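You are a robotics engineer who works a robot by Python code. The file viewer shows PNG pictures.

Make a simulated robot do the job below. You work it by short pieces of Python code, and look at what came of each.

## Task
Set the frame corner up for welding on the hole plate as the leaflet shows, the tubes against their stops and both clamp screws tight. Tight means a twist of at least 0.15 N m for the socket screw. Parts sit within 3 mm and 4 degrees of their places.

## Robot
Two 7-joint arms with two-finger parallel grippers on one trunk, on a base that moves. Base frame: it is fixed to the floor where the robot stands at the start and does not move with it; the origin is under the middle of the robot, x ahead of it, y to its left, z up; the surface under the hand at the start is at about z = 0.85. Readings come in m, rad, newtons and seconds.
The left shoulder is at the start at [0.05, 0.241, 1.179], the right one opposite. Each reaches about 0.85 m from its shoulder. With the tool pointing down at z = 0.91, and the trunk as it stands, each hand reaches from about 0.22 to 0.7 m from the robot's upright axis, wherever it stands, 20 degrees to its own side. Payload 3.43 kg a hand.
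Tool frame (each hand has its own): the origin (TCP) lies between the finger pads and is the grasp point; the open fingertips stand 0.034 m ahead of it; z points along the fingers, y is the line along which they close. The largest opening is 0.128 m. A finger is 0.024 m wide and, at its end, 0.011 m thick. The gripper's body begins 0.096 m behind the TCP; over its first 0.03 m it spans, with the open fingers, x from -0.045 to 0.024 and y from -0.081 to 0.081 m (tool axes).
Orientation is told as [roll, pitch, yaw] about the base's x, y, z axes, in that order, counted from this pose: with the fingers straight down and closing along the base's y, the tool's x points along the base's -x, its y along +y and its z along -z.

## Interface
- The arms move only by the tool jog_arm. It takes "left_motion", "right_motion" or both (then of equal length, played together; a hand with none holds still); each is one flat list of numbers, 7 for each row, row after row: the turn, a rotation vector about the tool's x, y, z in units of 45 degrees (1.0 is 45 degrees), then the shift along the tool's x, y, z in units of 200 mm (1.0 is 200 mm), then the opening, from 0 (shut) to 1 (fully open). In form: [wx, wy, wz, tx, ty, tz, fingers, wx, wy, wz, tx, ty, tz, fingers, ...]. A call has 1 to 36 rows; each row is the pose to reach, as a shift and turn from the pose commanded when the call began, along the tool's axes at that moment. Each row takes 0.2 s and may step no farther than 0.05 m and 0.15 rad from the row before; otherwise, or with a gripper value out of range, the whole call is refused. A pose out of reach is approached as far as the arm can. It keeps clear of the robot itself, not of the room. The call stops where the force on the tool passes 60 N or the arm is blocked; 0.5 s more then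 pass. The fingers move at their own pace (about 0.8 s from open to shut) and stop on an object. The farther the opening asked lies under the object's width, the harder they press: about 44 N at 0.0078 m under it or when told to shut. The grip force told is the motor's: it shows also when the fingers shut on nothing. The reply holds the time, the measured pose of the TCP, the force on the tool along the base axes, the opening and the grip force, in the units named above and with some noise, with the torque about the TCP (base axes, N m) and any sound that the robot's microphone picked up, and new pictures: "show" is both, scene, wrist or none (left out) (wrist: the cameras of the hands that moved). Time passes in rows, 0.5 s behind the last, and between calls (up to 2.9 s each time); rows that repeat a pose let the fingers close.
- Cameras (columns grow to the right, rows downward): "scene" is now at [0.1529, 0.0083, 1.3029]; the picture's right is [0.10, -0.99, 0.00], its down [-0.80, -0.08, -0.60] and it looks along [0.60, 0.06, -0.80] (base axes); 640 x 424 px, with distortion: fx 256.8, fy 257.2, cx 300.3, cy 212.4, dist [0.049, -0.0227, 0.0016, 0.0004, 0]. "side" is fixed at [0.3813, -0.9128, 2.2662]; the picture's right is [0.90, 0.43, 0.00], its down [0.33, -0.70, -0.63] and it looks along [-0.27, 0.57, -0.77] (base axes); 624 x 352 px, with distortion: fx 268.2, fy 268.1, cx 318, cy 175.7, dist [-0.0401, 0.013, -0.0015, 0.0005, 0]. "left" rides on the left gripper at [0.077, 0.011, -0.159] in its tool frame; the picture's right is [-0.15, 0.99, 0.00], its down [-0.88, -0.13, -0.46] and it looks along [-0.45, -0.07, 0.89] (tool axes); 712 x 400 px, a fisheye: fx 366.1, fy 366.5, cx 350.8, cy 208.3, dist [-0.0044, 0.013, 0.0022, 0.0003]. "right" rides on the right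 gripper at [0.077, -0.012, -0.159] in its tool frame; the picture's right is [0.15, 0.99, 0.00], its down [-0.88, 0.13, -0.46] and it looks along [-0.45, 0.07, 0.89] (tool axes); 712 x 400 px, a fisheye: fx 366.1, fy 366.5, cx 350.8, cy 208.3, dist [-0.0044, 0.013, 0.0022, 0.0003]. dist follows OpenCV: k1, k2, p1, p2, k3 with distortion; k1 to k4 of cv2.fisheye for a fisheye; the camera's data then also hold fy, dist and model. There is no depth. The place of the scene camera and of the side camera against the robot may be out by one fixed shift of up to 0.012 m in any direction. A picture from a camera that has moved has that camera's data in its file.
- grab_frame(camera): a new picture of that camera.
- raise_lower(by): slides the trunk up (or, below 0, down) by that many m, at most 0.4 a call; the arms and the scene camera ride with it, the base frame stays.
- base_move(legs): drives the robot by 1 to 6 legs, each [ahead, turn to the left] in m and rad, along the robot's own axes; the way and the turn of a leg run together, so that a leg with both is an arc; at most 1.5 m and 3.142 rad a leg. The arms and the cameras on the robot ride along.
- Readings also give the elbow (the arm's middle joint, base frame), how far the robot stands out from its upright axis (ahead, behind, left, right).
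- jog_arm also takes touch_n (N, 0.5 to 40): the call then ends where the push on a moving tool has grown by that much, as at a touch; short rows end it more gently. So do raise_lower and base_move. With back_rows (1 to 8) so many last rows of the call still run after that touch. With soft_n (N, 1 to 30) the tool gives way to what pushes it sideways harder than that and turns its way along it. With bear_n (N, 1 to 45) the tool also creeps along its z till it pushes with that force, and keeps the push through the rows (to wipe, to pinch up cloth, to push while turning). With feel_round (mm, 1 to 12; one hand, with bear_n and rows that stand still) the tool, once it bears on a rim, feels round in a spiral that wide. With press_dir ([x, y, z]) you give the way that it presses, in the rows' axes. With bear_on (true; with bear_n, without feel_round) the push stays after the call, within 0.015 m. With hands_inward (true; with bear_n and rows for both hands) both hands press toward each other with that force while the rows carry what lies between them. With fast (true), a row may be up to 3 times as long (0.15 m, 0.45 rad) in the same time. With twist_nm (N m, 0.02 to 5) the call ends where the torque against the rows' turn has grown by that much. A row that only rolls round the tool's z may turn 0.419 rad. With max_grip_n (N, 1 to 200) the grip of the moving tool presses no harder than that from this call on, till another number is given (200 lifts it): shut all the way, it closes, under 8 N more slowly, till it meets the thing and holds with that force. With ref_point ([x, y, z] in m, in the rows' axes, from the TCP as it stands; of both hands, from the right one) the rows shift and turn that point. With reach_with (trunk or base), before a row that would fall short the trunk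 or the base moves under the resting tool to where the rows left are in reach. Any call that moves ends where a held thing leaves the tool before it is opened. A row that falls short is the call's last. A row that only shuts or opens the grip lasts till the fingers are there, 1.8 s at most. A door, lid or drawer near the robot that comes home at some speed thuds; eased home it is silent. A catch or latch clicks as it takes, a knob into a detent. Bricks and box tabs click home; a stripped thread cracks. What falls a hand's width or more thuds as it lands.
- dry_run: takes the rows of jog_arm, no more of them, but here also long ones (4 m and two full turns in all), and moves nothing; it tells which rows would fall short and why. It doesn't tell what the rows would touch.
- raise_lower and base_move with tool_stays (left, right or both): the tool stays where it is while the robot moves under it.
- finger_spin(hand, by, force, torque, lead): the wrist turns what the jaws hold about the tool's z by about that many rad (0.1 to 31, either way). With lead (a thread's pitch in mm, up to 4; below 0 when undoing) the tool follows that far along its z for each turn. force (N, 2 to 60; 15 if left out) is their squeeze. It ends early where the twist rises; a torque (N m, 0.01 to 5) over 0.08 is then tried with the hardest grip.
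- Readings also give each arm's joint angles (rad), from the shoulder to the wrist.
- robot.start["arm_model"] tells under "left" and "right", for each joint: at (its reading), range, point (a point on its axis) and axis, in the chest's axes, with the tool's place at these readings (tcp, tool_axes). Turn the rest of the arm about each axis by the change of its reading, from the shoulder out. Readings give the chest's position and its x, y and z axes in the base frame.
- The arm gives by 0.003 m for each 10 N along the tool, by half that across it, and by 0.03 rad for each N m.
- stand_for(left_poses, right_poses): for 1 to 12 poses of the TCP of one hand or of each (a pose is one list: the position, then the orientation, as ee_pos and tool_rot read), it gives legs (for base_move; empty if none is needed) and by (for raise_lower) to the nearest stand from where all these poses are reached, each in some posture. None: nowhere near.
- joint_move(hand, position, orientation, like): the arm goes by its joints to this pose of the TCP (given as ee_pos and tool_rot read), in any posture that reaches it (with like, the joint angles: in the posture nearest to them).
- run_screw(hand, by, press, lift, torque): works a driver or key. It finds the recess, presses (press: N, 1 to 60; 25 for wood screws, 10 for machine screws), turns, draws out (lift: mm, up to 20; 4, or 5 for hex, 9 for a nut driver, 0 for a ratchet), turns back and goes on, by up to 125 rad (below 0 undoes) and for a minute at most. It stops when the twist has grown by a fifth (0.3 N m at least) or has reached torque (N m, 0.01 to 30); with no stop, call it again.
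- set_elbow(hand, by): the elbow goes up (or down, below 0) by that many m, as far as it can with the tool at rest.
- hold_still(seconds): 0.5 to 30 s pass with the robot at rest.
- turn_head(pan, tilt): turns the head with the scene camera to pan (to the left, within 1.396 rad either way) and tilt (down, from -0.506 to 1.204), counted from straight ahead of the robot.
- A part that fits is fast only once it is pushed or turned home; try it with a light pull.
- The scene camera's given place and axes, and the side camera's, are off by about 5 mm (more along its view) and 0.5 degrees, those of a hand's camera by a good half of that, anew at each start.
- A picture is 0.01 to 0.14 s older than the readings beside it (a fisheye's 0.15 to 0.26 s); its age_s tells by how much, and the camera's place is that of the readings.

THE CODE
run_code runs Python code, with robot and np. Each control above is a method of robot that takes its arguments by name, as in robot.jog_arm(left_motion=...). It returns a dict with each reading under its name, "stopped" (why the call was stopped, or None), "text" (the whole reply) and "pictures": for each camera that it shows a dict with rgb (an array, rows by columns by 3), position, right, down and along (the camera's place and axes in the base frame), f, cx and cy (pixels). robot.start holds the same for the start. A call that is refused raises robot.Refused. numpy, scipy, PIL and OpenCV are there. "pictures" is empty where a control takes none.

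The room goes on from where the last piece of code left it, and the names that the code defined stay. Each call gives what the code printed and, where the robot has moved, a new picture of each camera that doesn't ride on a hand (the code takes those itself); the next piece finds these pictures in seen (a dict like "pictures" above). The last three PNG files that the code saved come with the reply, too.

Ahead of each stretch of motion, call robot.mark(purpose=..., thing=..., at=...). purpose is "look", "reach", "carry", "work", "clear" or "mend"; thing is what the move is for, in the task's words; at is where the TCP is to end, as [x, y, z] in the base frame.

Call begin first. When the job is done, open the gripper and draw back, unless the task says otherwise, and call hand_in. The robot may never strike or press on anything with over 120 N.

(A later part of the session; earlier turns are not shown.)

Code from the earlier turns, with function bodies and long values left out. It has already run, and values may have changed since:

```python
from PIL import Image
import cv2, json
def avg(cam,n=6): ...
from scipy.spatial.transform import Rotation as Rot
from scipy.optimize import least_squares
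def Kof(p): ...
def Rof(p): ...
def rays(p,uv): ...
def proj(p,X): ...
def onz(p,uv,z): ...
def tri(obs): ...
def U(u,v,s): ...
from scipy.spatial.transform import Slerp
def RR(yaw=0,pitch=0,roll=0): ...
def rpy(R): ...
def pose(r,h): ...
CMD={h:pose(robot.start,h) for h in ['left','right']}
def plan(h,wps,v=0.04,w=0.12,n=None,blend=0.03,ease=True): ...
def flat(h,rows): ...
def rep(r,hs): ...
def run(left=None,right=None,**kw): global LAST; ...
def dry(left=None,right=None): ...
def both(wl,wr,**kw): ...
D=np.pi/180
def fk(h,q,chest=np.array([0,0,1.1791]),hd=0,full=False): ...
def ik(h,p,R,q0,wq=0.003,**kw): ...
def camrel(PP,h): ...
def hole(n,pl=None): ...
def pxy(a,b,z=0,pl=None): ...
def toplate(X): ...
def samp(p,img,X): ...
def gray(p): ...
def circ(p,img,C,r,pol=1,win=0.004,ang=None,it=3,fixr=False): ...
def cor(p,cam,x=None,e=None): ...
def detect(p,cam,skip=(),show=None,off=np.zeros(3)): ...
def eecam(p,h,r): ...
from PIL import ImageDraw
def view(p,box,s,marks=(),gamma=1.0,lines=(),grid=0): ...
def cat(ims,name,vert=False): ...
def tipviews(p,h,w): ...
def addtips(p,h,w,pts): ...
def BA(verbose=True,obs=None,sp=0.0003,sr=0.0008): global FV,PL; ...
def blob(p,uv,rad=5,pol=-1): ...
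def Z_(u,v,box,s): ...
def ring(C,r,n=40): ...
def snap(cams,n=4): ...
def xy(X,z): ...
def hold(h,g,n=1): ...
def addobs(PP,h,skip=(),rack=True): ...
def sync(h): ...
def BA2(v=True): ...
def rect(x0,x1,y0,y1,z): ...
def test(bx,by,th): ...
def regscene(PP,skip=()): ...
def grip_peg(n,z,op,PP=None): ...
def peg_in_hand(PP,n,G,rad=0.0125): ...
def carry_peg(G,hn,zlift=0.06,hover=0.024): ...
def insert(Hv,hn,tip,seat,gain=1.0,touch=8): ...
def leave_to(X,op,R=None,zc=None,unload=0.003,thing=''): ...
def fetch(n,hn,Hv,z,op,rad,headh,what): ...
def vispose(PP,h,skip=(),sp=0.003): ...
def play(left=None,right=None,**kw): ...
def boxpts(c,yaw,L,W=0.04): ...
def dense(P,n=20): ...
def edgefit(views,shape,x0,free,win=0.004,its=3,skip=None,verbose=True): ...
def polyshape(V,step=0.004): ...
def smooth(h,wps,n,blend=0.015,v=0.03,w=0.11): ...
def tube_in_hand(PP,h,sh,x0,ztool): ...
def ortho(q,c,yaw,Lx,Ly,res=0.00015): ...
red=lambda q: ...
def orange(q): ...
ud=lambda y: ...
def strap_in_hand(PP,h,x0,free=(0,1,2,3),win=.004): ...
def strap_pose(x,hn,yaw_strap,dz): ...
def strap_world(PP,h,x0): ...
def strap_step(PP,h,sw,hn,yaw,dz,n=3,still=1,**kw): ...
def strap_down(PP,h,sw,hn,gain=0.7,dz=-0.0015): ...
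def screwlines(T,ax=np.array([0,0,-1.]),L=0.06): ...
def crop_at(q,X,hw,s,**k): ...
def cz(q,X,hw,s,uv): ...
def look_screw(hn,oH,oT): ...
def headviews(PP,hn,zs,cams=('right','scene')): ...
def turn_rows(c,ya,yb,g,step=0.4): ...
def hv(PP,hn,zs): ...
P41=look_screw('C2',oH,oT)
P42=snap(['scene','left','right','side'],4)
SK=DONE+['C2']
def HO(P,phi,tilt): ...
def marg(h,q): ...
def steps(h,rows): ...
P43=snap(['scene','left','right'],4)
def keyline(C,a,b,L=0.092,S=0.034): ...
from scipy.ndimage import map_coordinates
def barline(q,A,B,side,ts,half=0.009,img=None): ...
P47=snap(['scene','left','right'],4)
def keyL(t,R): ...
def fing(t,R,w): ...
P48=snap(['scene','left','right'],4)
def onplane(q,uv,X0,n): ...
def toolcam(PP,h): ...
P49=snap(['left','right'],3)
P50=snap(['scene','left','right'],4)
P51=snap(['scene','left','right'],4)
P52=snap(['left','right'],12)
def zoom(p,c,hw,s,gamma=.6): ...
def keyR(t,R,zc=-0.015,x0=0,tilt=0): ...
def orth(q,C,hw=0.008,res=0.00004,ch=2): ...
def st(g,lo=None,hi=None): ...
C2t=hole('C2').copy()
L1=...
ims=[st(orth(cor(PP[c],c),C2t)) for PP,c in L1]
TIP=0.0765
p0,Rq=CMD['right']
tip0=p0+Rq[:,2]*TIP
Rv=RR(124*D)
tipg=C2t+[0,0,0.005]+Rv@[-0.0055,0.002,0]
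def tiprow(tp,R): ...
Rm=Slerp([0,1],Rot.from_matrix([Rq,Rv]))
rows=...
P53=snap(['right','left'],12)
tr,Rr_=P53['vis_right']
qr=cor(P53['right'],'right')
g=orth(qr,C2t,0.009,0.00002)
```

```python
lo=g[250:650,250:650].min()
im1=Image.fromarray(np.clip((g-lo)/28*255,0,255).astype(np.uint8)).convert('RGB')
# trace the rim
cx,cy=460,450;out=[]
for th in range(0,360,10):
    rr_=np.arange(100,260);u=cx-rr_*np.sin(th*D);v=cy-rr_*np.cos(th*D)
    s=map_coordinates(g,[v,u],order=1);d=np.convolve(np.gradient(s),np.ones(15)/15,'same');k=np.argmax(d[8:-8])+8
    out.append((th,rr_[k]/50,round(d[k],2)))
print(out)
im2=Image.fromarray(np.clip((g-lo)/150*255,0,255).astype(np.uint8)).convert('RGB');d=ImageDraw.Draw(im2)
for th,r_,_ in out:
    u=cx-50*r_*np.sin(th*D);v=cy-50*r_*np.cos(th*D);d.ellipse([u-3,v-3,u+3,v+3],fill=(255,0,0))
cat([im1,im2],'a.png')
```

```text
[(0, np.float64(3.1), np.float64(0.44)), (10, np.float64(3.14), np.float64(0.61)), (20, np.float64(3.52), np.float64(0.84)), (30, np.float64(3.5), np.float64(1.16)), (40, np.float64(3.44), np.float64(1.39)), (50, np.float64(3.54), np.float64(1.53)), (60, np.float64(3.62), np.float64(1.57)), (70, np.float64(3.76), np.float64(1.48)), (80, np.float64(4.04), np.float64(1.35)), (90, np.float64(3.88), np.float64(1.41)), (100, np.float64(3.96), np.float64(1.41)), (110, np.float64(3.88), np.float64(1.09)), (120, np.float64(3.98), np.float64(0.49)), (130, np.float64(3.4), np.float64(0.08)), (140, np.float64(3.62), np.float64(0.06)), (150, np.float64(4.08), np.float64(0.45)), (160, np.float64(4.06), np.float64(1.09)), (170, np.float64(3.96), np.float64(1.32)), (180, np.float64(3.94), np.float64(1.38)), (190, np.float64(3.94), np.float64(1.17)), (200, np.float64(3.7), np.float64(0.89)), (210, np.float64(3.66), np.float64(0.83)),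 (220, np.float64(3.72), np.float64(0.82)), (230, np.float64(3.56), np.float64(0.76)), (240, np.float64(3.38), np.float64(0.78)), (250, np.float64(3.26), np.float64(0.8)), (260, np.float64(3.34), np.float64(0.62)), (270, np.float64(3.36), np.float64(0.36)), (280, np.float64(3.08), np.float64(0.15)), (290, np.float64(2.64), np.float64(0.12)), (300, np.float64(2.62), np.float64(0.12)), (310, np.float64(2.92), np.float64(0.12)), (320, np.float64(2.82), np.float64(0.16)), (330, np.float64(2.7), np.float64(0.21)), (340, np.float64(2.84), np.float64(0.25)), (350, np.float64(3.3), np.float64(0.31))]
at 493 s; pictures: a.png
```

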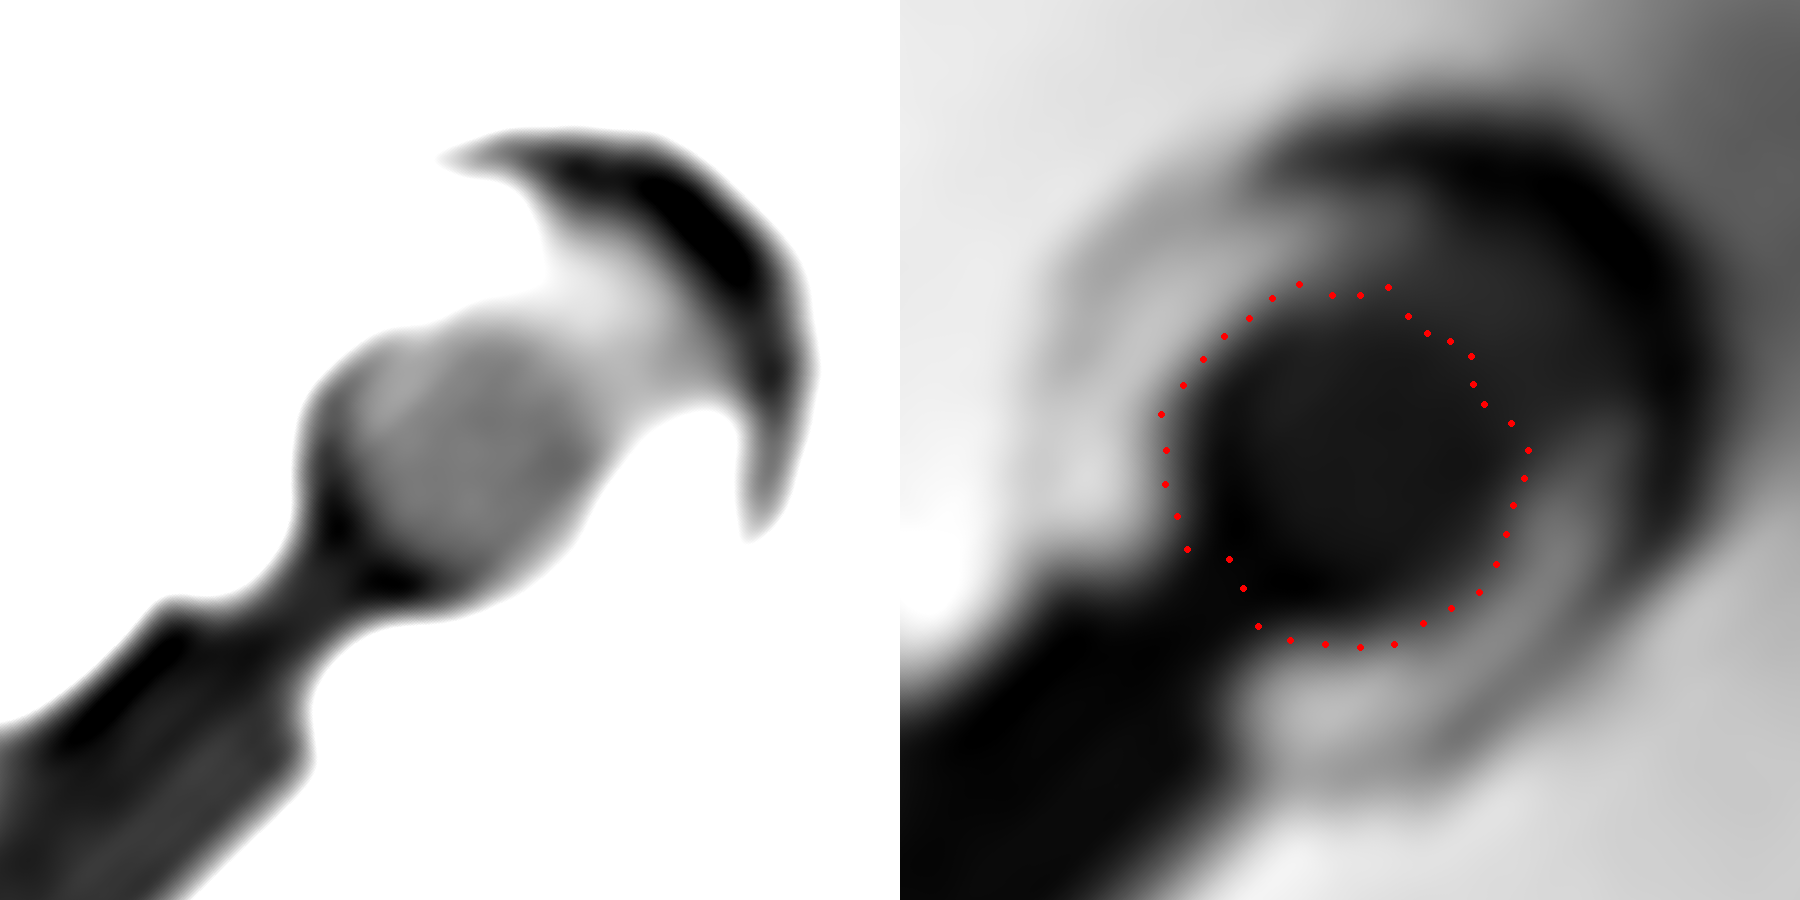

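```python
pts=np.array([(cx-50*r_*np.sin(th*D),cy-50*r_*np.cos(th*D)) for th,r_,s_ in out if 20<=th<=110 or 160<=th<=260])
s=least_squares(lambda x:np.hypot(*(pts-x[:2]).T)-x[2],[450,460,180]);print(s.x)
SC=C2t+np.array([-(s.x[1]-450),-(s.x[0]-450),0])*0.00002;print('socket',SC,'r',s.x[2]/50)
res=s.fun/50;ths=np.array([th for th,r_,s_ in out if 20<=th<=110 or 160<=th<=260])*D
A_=np.c_[np.cos(6*ths),np.sin(6*ths)];c6=np.linalg.lstsq(A_,res,rcond=None)[0];print('6th harmonic',np.hypot(*c6),np.degrees(np.arctan2(c6[1],c6[0]))/6)
cr=toolcam(P53,'right');uS=proj(qr,SC)[0]
for dz in (0.004,0.005): print('socket in tool frame',dz,onplane(cr,[uS],np.array([0,0,TIP+dz]),np.array([0,0,1.]))[0]*1e3)
X,w=barline(cr,np.array([0.0,0,0.060]),np.array([0.0,0,0.076]),np.array([0,1.,0]),np.linspace(0,1,4),half=0.0048);print(X*1e3,w*1e3)
def hexe(z,r=0.00346,x0=0,y0=0): return np.array([[x0+r*np.cos(k*np.pi/3),y0+r*np.sin(k*np.pi/3),z] for k in range(7)])
ql=cor(P53['left'],'left');tr,Rr_=P53['vis_right']
cat([crop_at(cr,np.array([0.002,0,TIP]),18,22,lines=[hexe(TIP),hexe(TIP-0.02)],gamma=.6),crop_at(ql,C2t+[0,0,.008],18,22,lines=[tr+hexe(TIP)@Rr_.T,tr+hexe(TIP-.02)@Rr_.T,ring(SC,.0036),ring(SC,.0062)],gamma=.6)],'a.png')
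```

```text
[443.6404 466.4115 179.9729]
socket [0.4254 0.0483 0.9488] r 3.5994578048599215
6th harmonic 0.04706202336059301 23.96495892274378
socket in tool frame 0.004 [ 5.6941 -1.2966 80.5   ]
socket in tool frame 0.005 [ 5.3943 -1.259  81.5   ]
[[ 0.      3.941  60.    ]
 [ 0.     -0.1169 65.3333]
 [ 0.      0.2958 70.6667]
 [ 0.      0.4278 76.    ]] [-1.3042  6.5568  6.2799  6.1076]
at 493 s; pictures: a.png
```

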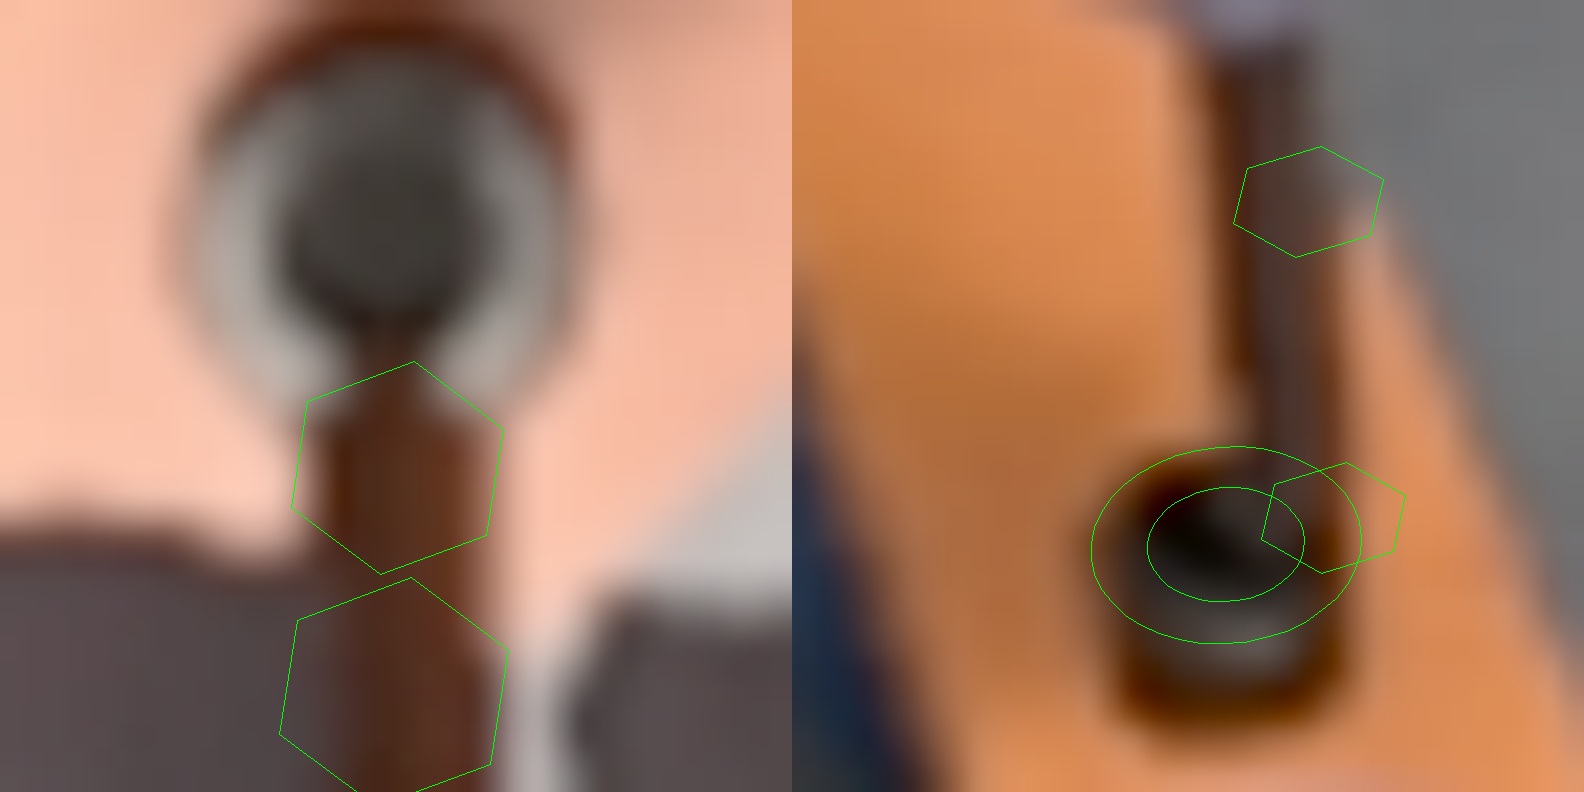

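```python
P53['scene']=avg('scene',12);qs=regscene(P53,SK)
P53b=snap(['left'],12);P53b['left']['e']=P53['left']['e']
ql2=cor(P53b['left'],'left')
L_=keyR(tr,Rr_)+fing(tr,Rr_,0.0052)+[tr+hexe(0.078)@Rr_.T,ring(SC,.0036),ring(SC,.0062)]
cat([cat([view(ql2,(350,50,410,160),8,gamma=.6),view(ql2,(350,50,410,160),8,gamma=.6,lines=L_)],None),cat([crop_at(qs,C2t+[0,0,.03],26,15,gamma=.6),crop_at(qs,C2t+[0,0,.03],26,15,gamma=.6,lines=L_)],None)],'a.png',True)
```

```text
scene 9 [ 0.1  0.3 -0.6 -0.3 -0.1 -1.2]
at 493 s; pictures: a.png
```

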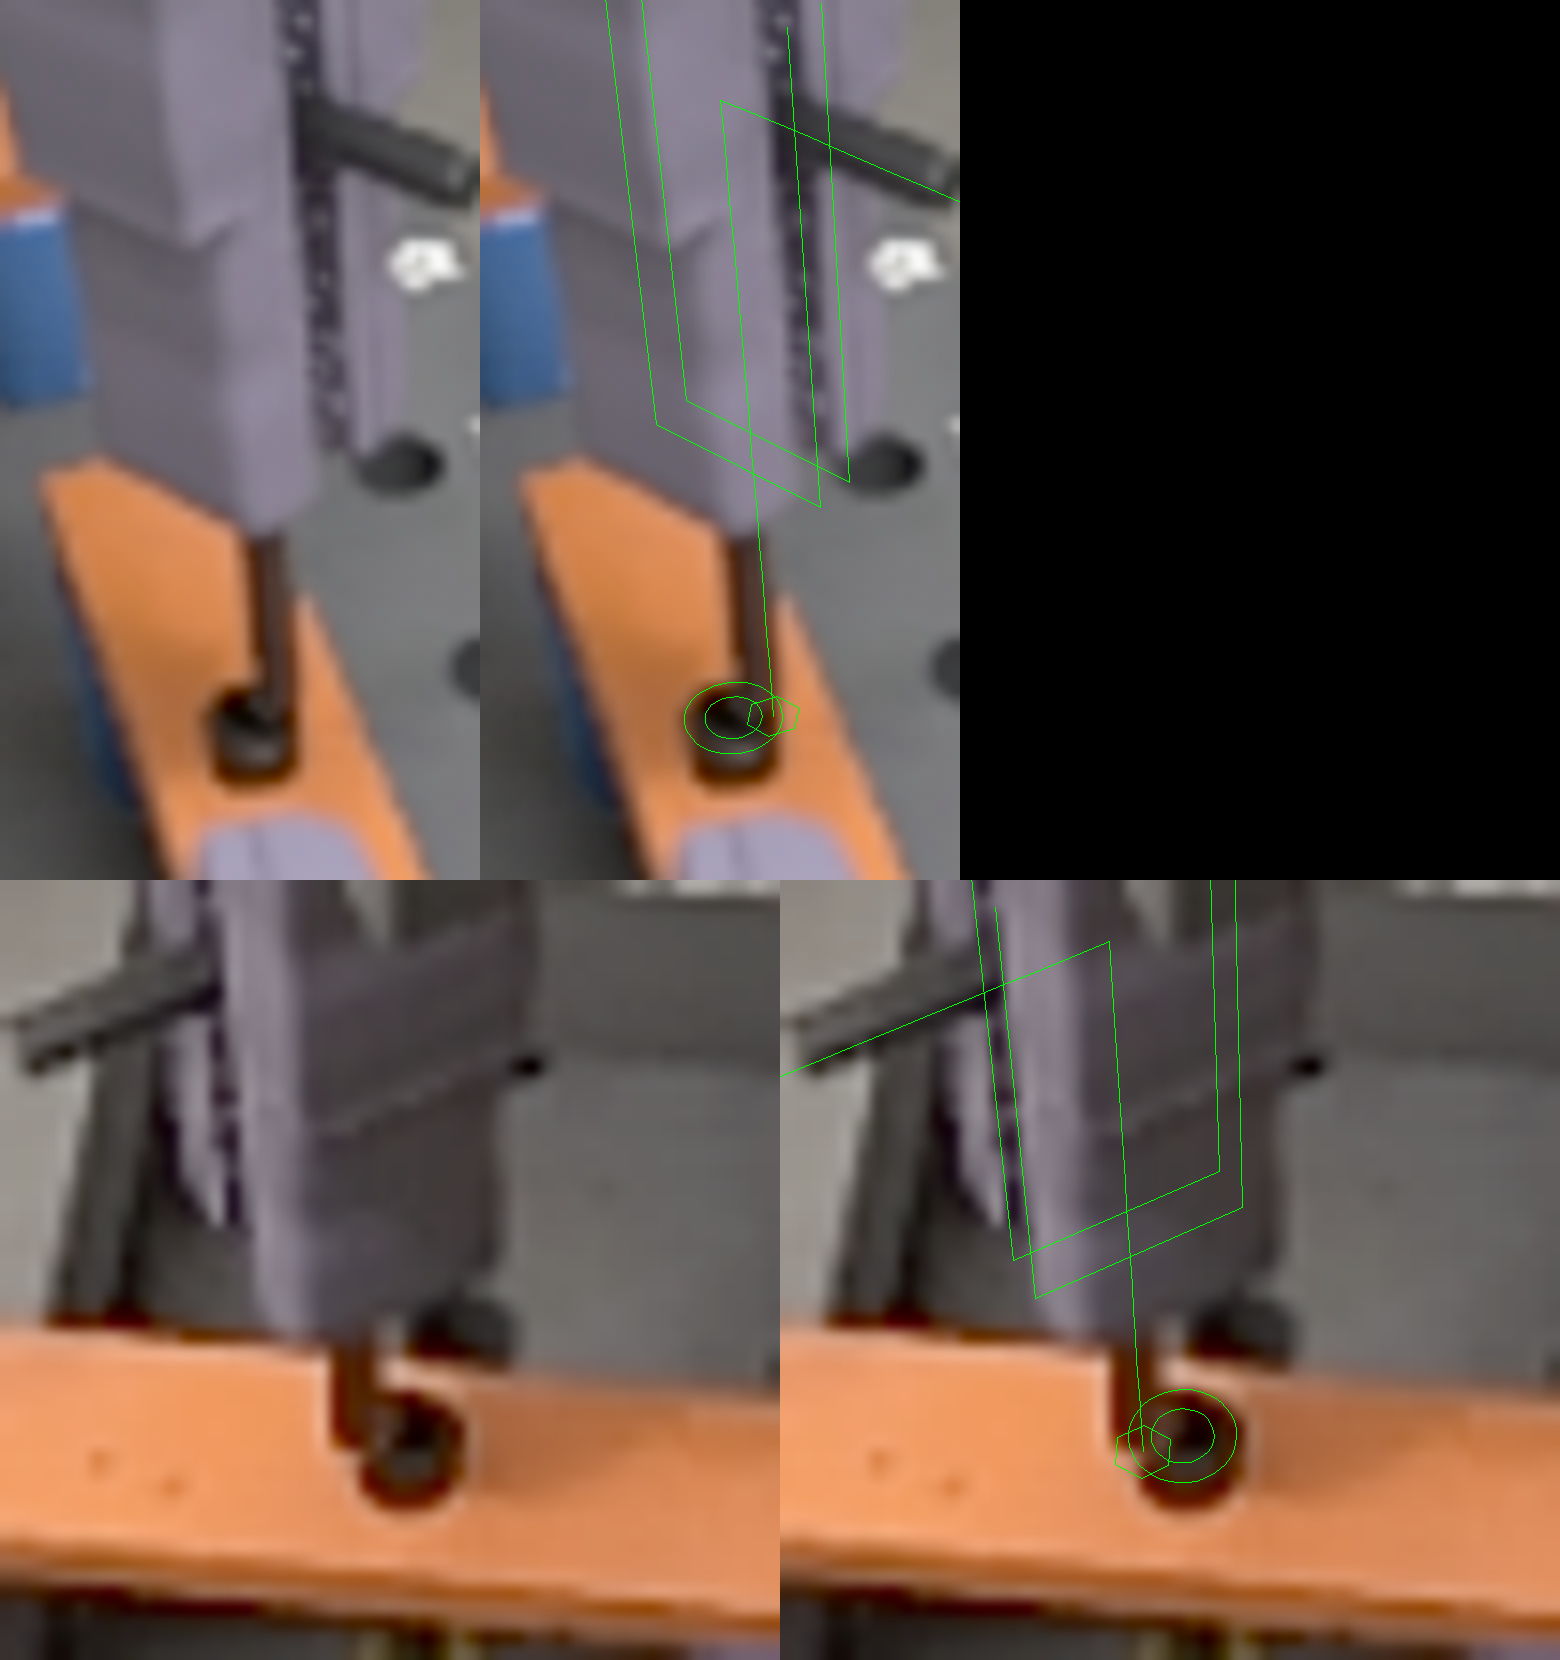

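```python
P54=snap(['right','left'],12);vispose(P54,'right',SK)
g0=robot.grab_frame(camera='right');print(g0['text'][:1500]);print({k:v for k,v in g0['pictures']['right'].items() if k!='rgb'})
cat([zoom(P53['right'],(350,148),22,16),zoom(P54['right'],(350,148),22,16)],'a.png')
```

```text
vis right 7 marks; tcp [0.4207 0.0521 1.0295] rot [-0.0033  0.0029  2.1891] minus reading mm [-0.8 -1.   0.7]
taken
{'position': array([ 0.4757, -0.0038,  1.188 ]), 'right': array([-0.7281, -0.6855, -0.0019]), 'down': array([-0.6116,  0.6483,  0.4536]), 'along': array([-0.3096,  0.3315, -0.8912]), 'f': 366.1, 'cx': 350.8, 'cy': 208.3, 'fy': 366.5, 'dist': array([-0.0044,  0.013 ,  0.0022,  0.0003]), 'model': 'fisheye', 'age_s': 0.2}
at 493 s; pictures: a.png
```

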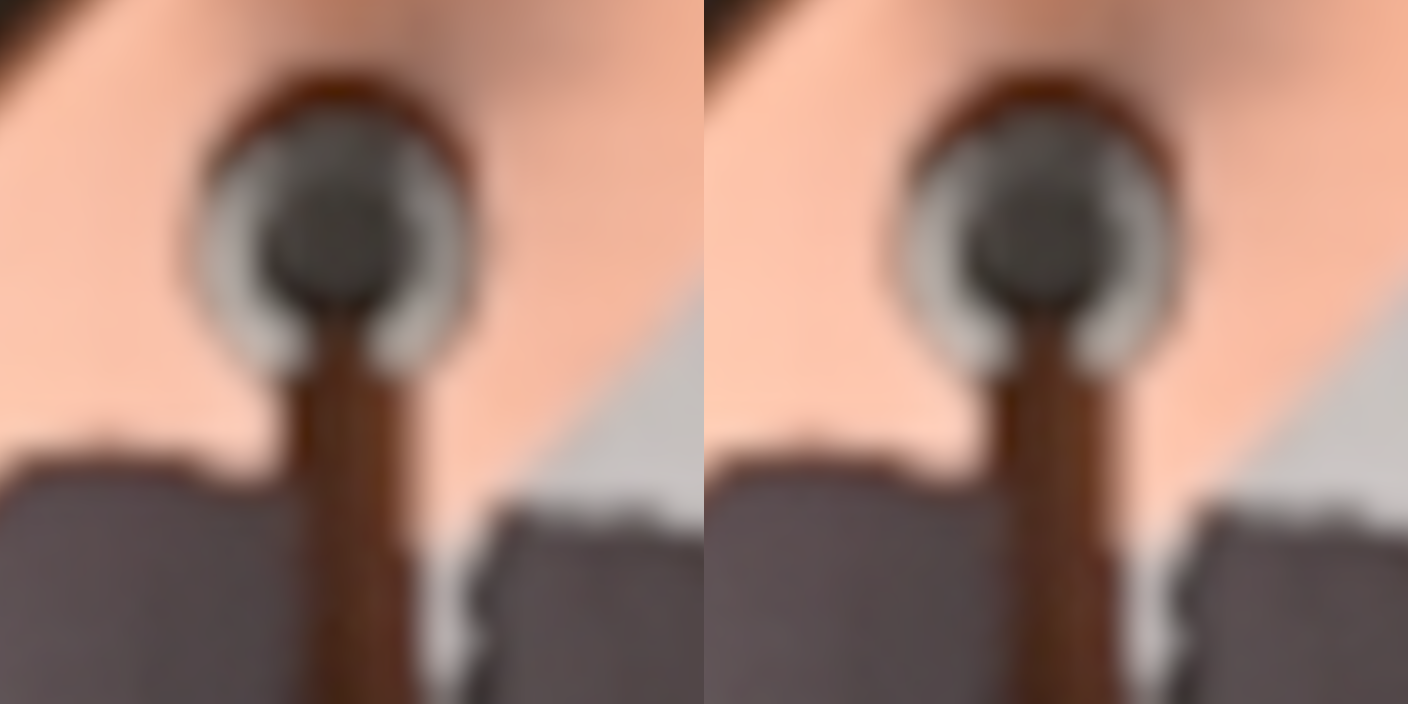

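```python
r=robot.hold_still(seconds=0.5);LAST=r;print(r['right_ee_pos'],r['right_tool_rot'],r['right_mean force'])
P55=snap(['right','left','scene'],10);vispose(P55,'right',SK);vispose(P55,'left',SK);qs=regscene(P55,SK)
print([P55[c]['age_s'] for c in('right','left','scene')])
def keyviews(PP,SC,name='a.png',tip=0.078):
    tr,Rr_=PP['vis_right'];L_=[tr+hexe(tip)@Rr_.T,np.array([tr+Rr_[:,2]*.034,tr+Rr_[:,2]*tip]),ring(SC,.0036),ring(SC,.0062)]
    print('tip',tr+Rr_[:,2]*tip,'minus socket mm',np.round((tr+Rr_[:,2]*tip-SC)*1e3,2),'yaw',rpy(Rr_)[2]/D)
    Q=[(cor(PP['right'],'right'),17,15),(cor(PP['left'],'left'),15,17),(cor(PP['scene'],'scene'),10,25.5)]
    cat([cat([crop_at(q,SC+[0,0,.004],hw,s,gamma=.6,lines=l) for q,hw,s in Q],None) for l in((),L_)],name,True)
keyviews(P55,SC)
```

```text
[0.4215, 0.0528, 1.0287] [-0.003, 0.002, 2.18] [0.2, 0.0, -0.25]
vis right 7 marks; tcp [0.4202 0.0529 1.0299] rot [-0.0031  0.0015  2.1794] minus reading mm [-1.3  0.1  1.2]
vis left 5 marks; tcp [0.4691 0.1993 1.0725] rot [-0.0013  1.0463  1.4451] minus reading mm [ 0.4 -2.2 -2. ]
scene 9 [ 0.   0.4 -0.5 -0.3 -0.  -1.1]
[0.21, 0.252, 0.025]
tip [0.4205 0.0529 0.9519] minus socket mm [-4.86  4.62  3.09] yaw 124.87272911303126
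at 493 s; pictures: scene, side, a.png
```

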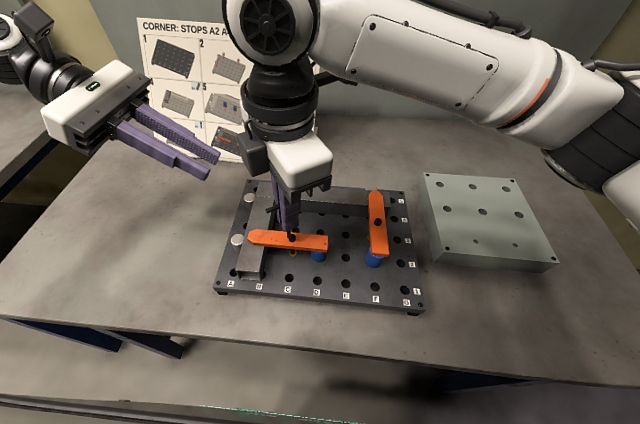

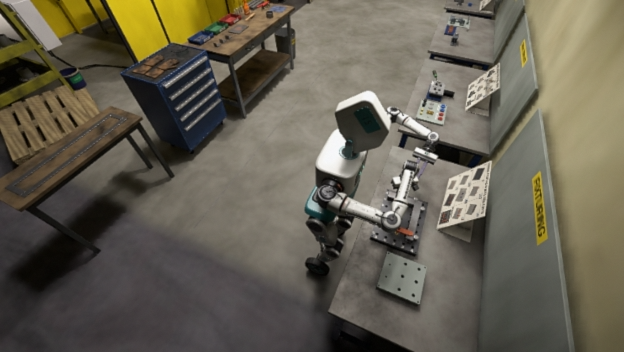

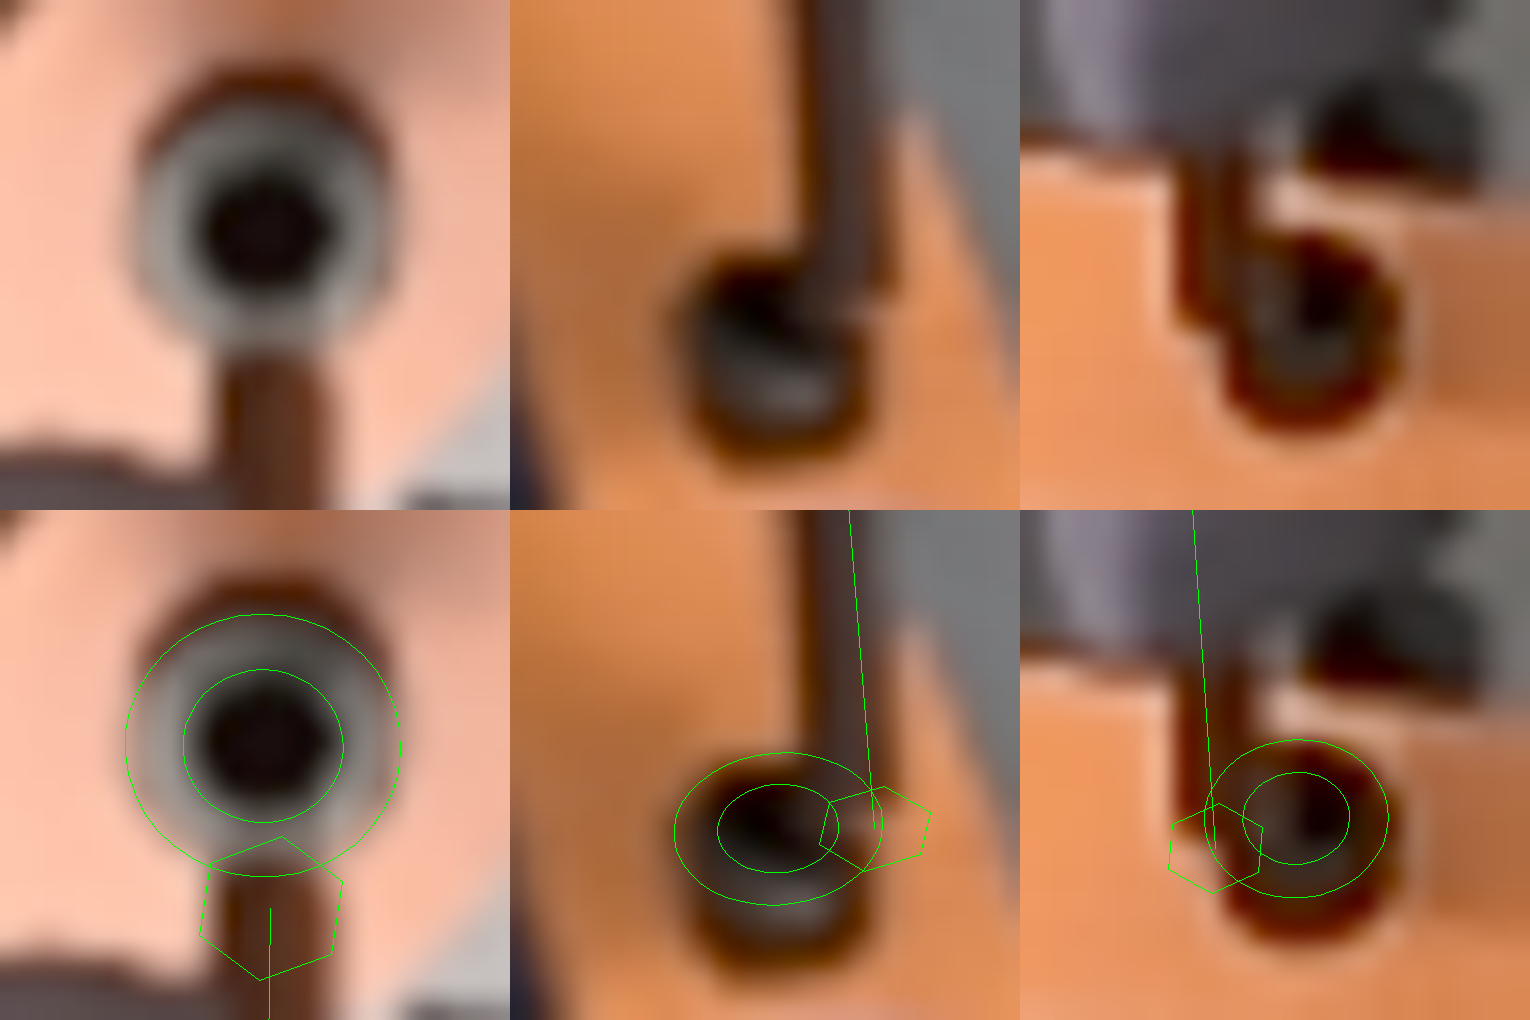

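```python
def hexfit(q,C,show=True):
    g=orth(q,C,0.009,0.00002);c=np.array([450.,450.])
    for it in range(2):
        pts=[];ths=np.arange(0,360,5)*D
        for th in ths:
            rr_=np.arange(90,225);s=map_coordinates(g,[c[1]-rr_*np.cos(th),c[0]-rr_*np.sin(th)],order=1)
            lo,hi=s[:20].min(),s[-50:].max();k=np.argmax(s>(lo+hi)/2);pts.append(rr_[k])
        rad=np.array(pts,float);A_=np.c_[np.ones(len(ths)),np.cos(ths),np.sin(ths),np.cos(2*ths),np.sin(2*ths),np.cos(6*ths),np.sin(6*ths)]
        x=np.linalg.lstsq(A_,rad,rcond=None)[0];c0=c.copy();c=c+[-x[2],-x[1]]
    amp=[np.abs((rad*np.exp(1j*k*ths)).mean())*2/50 for k in range(2,10)]
    print('r',x[0]/50,'6th',np.hypot(x[5],x[6])/50,'corner at',np.degrees(np.arctan2(x[6],x[5]))/6%60,'harmonics 2..9',np.round(amp,3))
    im=Image.fromarray(np.clip((g-g.min())/(np.percentile(g[250:650,250:650],99)-g.min())*255,0,255).astype(np.uint8)).convert('RGB');d=ImageDraw.Draw(im)
    for th,r_ in zip(ths,rad):
        u=c0[0]-r_*np.sin(th);v=c0[1]-r_*np.cos(th);d.ellipse([u-2,v-2,u+2,v+2],fill=(255,0,0))
    return C+np.array([-(c[1]-450),-(c[0]-450),0])*0.00002,im
S2,im=hexfit(cor(P55['right'],'right'),C2t);print(S2)
S3,im3=hexfit(cor(P42['right'],'right'),C2t);print(S3)
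cat([im,im3],'a.png')
```

```text
r 3.3672222222222223 6th 0.051786167721999066 corner at 52.39394033426166 harmonics 2..9 [0.102 0.042 0.021 0.068 0.052 0.02  0.024 0.017]
[0.4255 0.0482 0.9488]
r 3.361388888888888 6th 0.11502133621166898 corner at 43.48335887839005 harmonics 2..9 [0.243 0.242 0.215 0.168 0.115 0.088 0.042 0.039]
[0.426  0.0488 0.9488]
at 493 s; pictures: a.png
```

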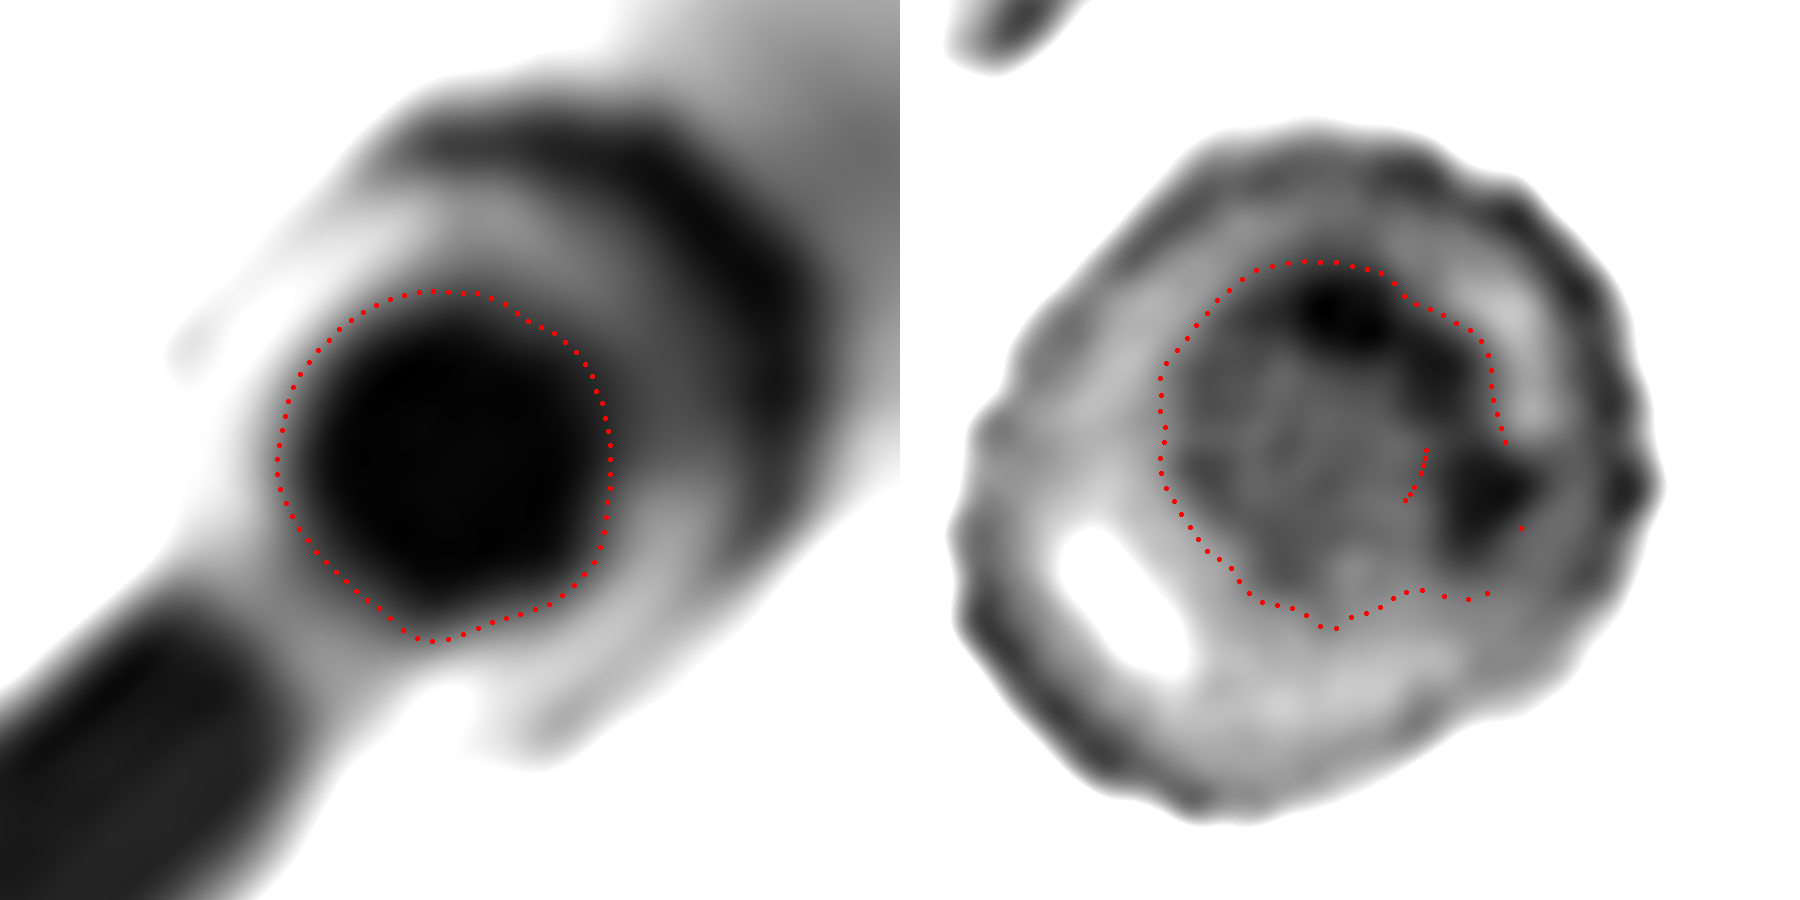

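```python
TIP=0.0765
CMD['right']=P55['vis_right'];p0,Rq=CMD['right'];tip0=p0+Rq[:,2]*TIP
Rv=RR(121*D);tg=tip0+[0.0043,-0.0045,0]
Rm=Slerp([0,1],Rot.from_matrix([Rq,Rv]))
rows=[tiprow(tip0+(tg-tip0)*f+[0,0,-d*1e-3],Rm(f).as_matrix()) for f,d in [(.3,0),(.7,.5),(.93,1),(1,2),(1,3),(1,4),(1,5),(1,6),(1,7),(1,8),(1,9),(1,10),(1,11)]]
robot.mark(purpose='mend',thing='clamp screw at C2',at=[float(x) for x in rows[8][0]])
r=run(right=rows,touch_n=3)
r=robot.hold_still(seconds=0.5);LAST=r;print(r['right_ee_pos'],r['right_tool_rot'],r['right_mean force'])
P56=snap(['right','left','scene'],8);vispose(P56,'right',SK);vispose(P56,'left',SK);qs=regscene(P56,SK)
SC=(SC+S2)/2
keyviews(P56,SC,tip=TIP)
```

```text
t 495.9 stopped stopped in row 11 (right hand): the force on the tool changed by as much as was asked; the commanded pose now lies on the row's line, as far along as the tool got
  right pos [0.4277, 0.0464, 1.024] rot [0.004, -0.001, 2.114] F [1.0, 0.2, 0.0] M [-0.05, -0.02, 0.05] w 0.0052 gf 43.9 
    q [1.501, 0.098, -1.318, 1.679, 1.531, -1.824, -0.511] cmd [0.4277 0.0464 1.024 ]
  | right joints allow a turn about the tool's z of: [3.491, -2.443]
  | stopped in row 11 (right hand): the force on the tool changed by as much as was asked; the commanded pose now lies on the row's line, as far along as the tool got
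[0.4277, 0.0464, 1.024] [0.004, -0.001, 2.114] [0.09, -0.47, 0.24]
vis right 7 marks; tcp [0.4253 0.0469 1.0245] rot [ 0.0038 -0.0014  2.1152] minus reading mm [-2.4  0.5  0.5]
vis left 5 marks; tcp [0.4691 0.1993 1.0725] rot [-0.0015  1.0462  1.4449] minus reading mm [ 0.4 -2.2 -1.9]
scene 9 [-0.   0.4 -0.4 -0.3 -0.1 -1.1]
tip [0.425  0.0468 0.948 ] minus socket mm [-0.42 -1.4  -0.84] yaw 121.19351315312069
at 496 s; pictures: scene, side, a.png
```

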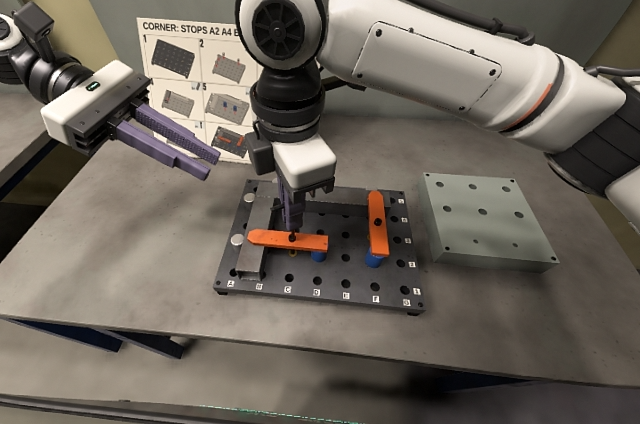

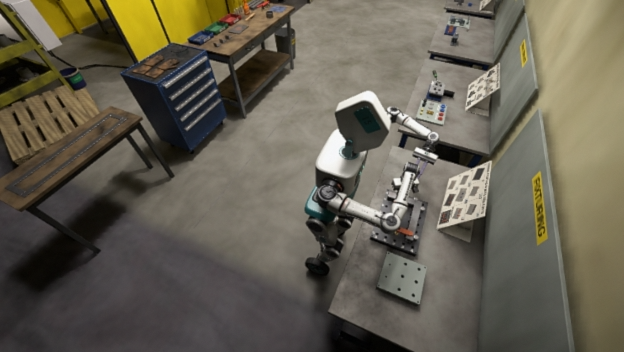

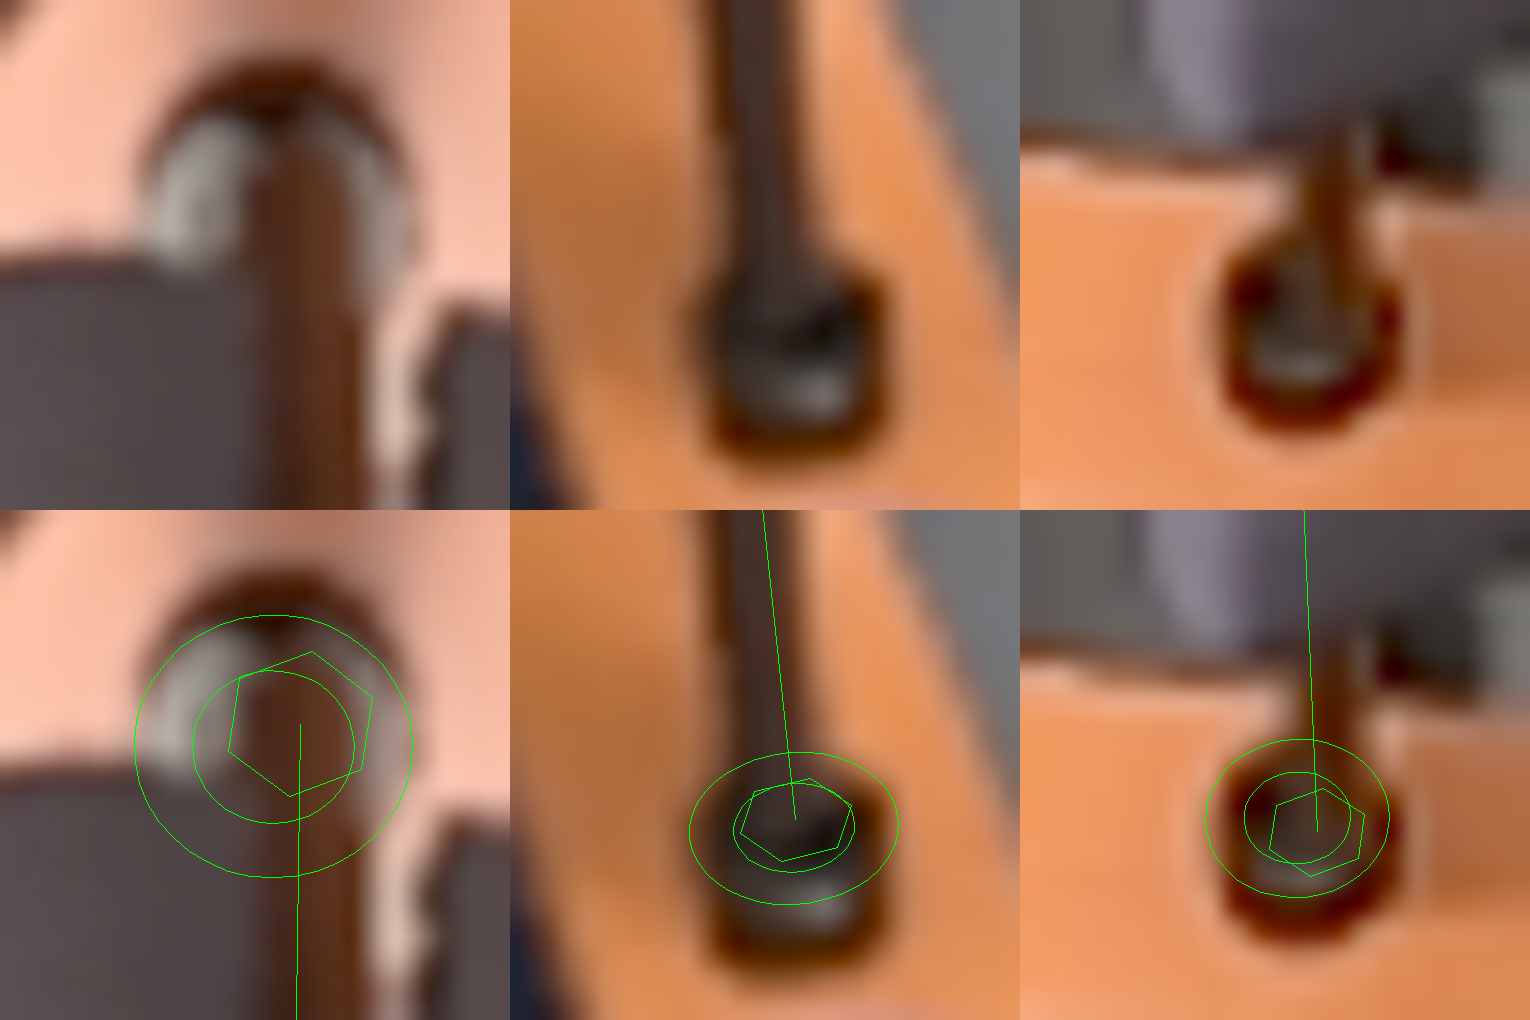

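```python
p0,Rq=CMD['right'];tip0=p0+Rq[:,2]*TIP;y0=rpy(Rq)[2]
ctr=tip0+[-0.0003,0.0013,0]
rows=[];N=24
for i in range(1,N+1):
    f=min(1,i/4);rad=0.0009*max(0,i-5)/(N-5);ph=2*np.pi*(i-5)/9.0
    yaw=y0-4*D*f+7.5*D*np.sin(i*np.pi/2)*(-1)
    R=Rot.from_euler('z',yaw-y0).as_matrix()@Rq
    rows.append(tiprow(tip0+(ctr-tip0)*f+rad*np.array([np.cos(ph),np.sin(ph),0]),R))
steps('right',rows)
robot.mark(purpose='work',thing='clamp screw at C2',at=[float(p0[0]),float(p0[1]+0.0013),float(p0[2]-0.004)])
r=run(right=rows,bear_n=7,twist_nm=0.15)
print({k:v for k,v in r.items() if k not in('text','pictures') and 'left' not in k})
```

```text
right max step 0.0006003801092710302 0.14835298641951813
t 503.2 stopped None
  right pos [0.4264, 0.0486, 1.0197] rot [0.007, -0.006, 2.046] F [-1.7, -1.1, 6.9] M [-0.07, 0.07, 0.03] w 0.0052 gf 44.0 
    q [1.464, 0.089, -1.297, 1.67, 1.499, -1.841, -0.45] cmd [0.4264 0.0486 1.0197]
  | right joints allow a turn about the tool's z of: [3.491, -2.443]
{'stopped': None, 'time_s': 503.2, 'right_ee_pos': [0.4264, 0.0486, 1.0197], 'right_tool_rot': [0.007, -0.006, 2.046], 'right_force': [-1.7, -1.1, 6.9], 'right_moment': [-0.07, 0.07, 0.03], 'right_width': 0.0052, 'right_grasp_force': 44.0, 'right_joint angles': [1.464, 0.089, -1.297, 1.67, 1.499, -1.841, -0.45], 'right_elbow': [0.418, -0.2412, 1.1744], "right joints allow a turn about the tool's z of": [3.491, -2.443], 'robot x, y, heading': [0.0456, -0.0043, 0.038], 'stands out': [0.515, 0.28, 0.581, 0.304], 'chest position': [0.0477, -0.0058, 1.2022], 'chest axes': [[0.9993, 0.0374, 0.0006], [-0.0374, 0.9993, 0.0001], [-0.0006, -0.0002, 1.0]], 'head pan, tilt': [0.099, 0.929]}
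at 503 s; pictures: scene, side
```

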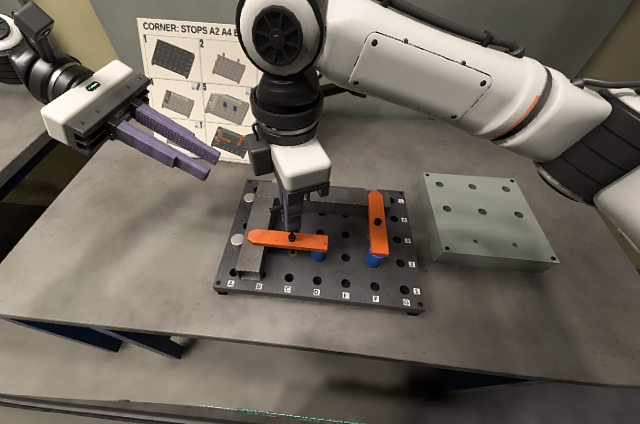

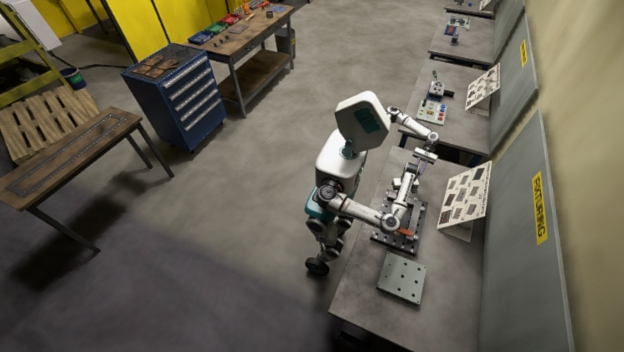

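```python
P57=snap(['right','left','scene'],8);vispose(P57,'right',SK);vispose(P57,'left',SK);qs=regscene(P57,SK)
keyviews(P57,SC,tip=TIP)
cat([view(P56['left'],(350,50,420,160),8,gamma=.6),view(P57['left'],(350,50,420,160),8,gamma=.6)],'b.png')
```

```text
vis right 7 marks; tcp [0.4257 0.0485 1.0195] rot [ 0.0067 -0.0067  2.0934] minus reading mm [-0.7 -0.1 -0.2]
vis left 6 marks; tcp [0.4688 0.1992 1.0728] rot [-0.0021  1.0458  1.4437] minus reading mm [ 0.5 -2.1 -1.9]
scene 10 [-0.4  0.5 -0.1 -0.3 -0.6 -1.8]
tip [0.425  0.0487 0.943 ] minus socket mm [-0.43  0.46 -5.76] yaw 119.94107717608983
at 503 s; pictures: a.png, b.png
```

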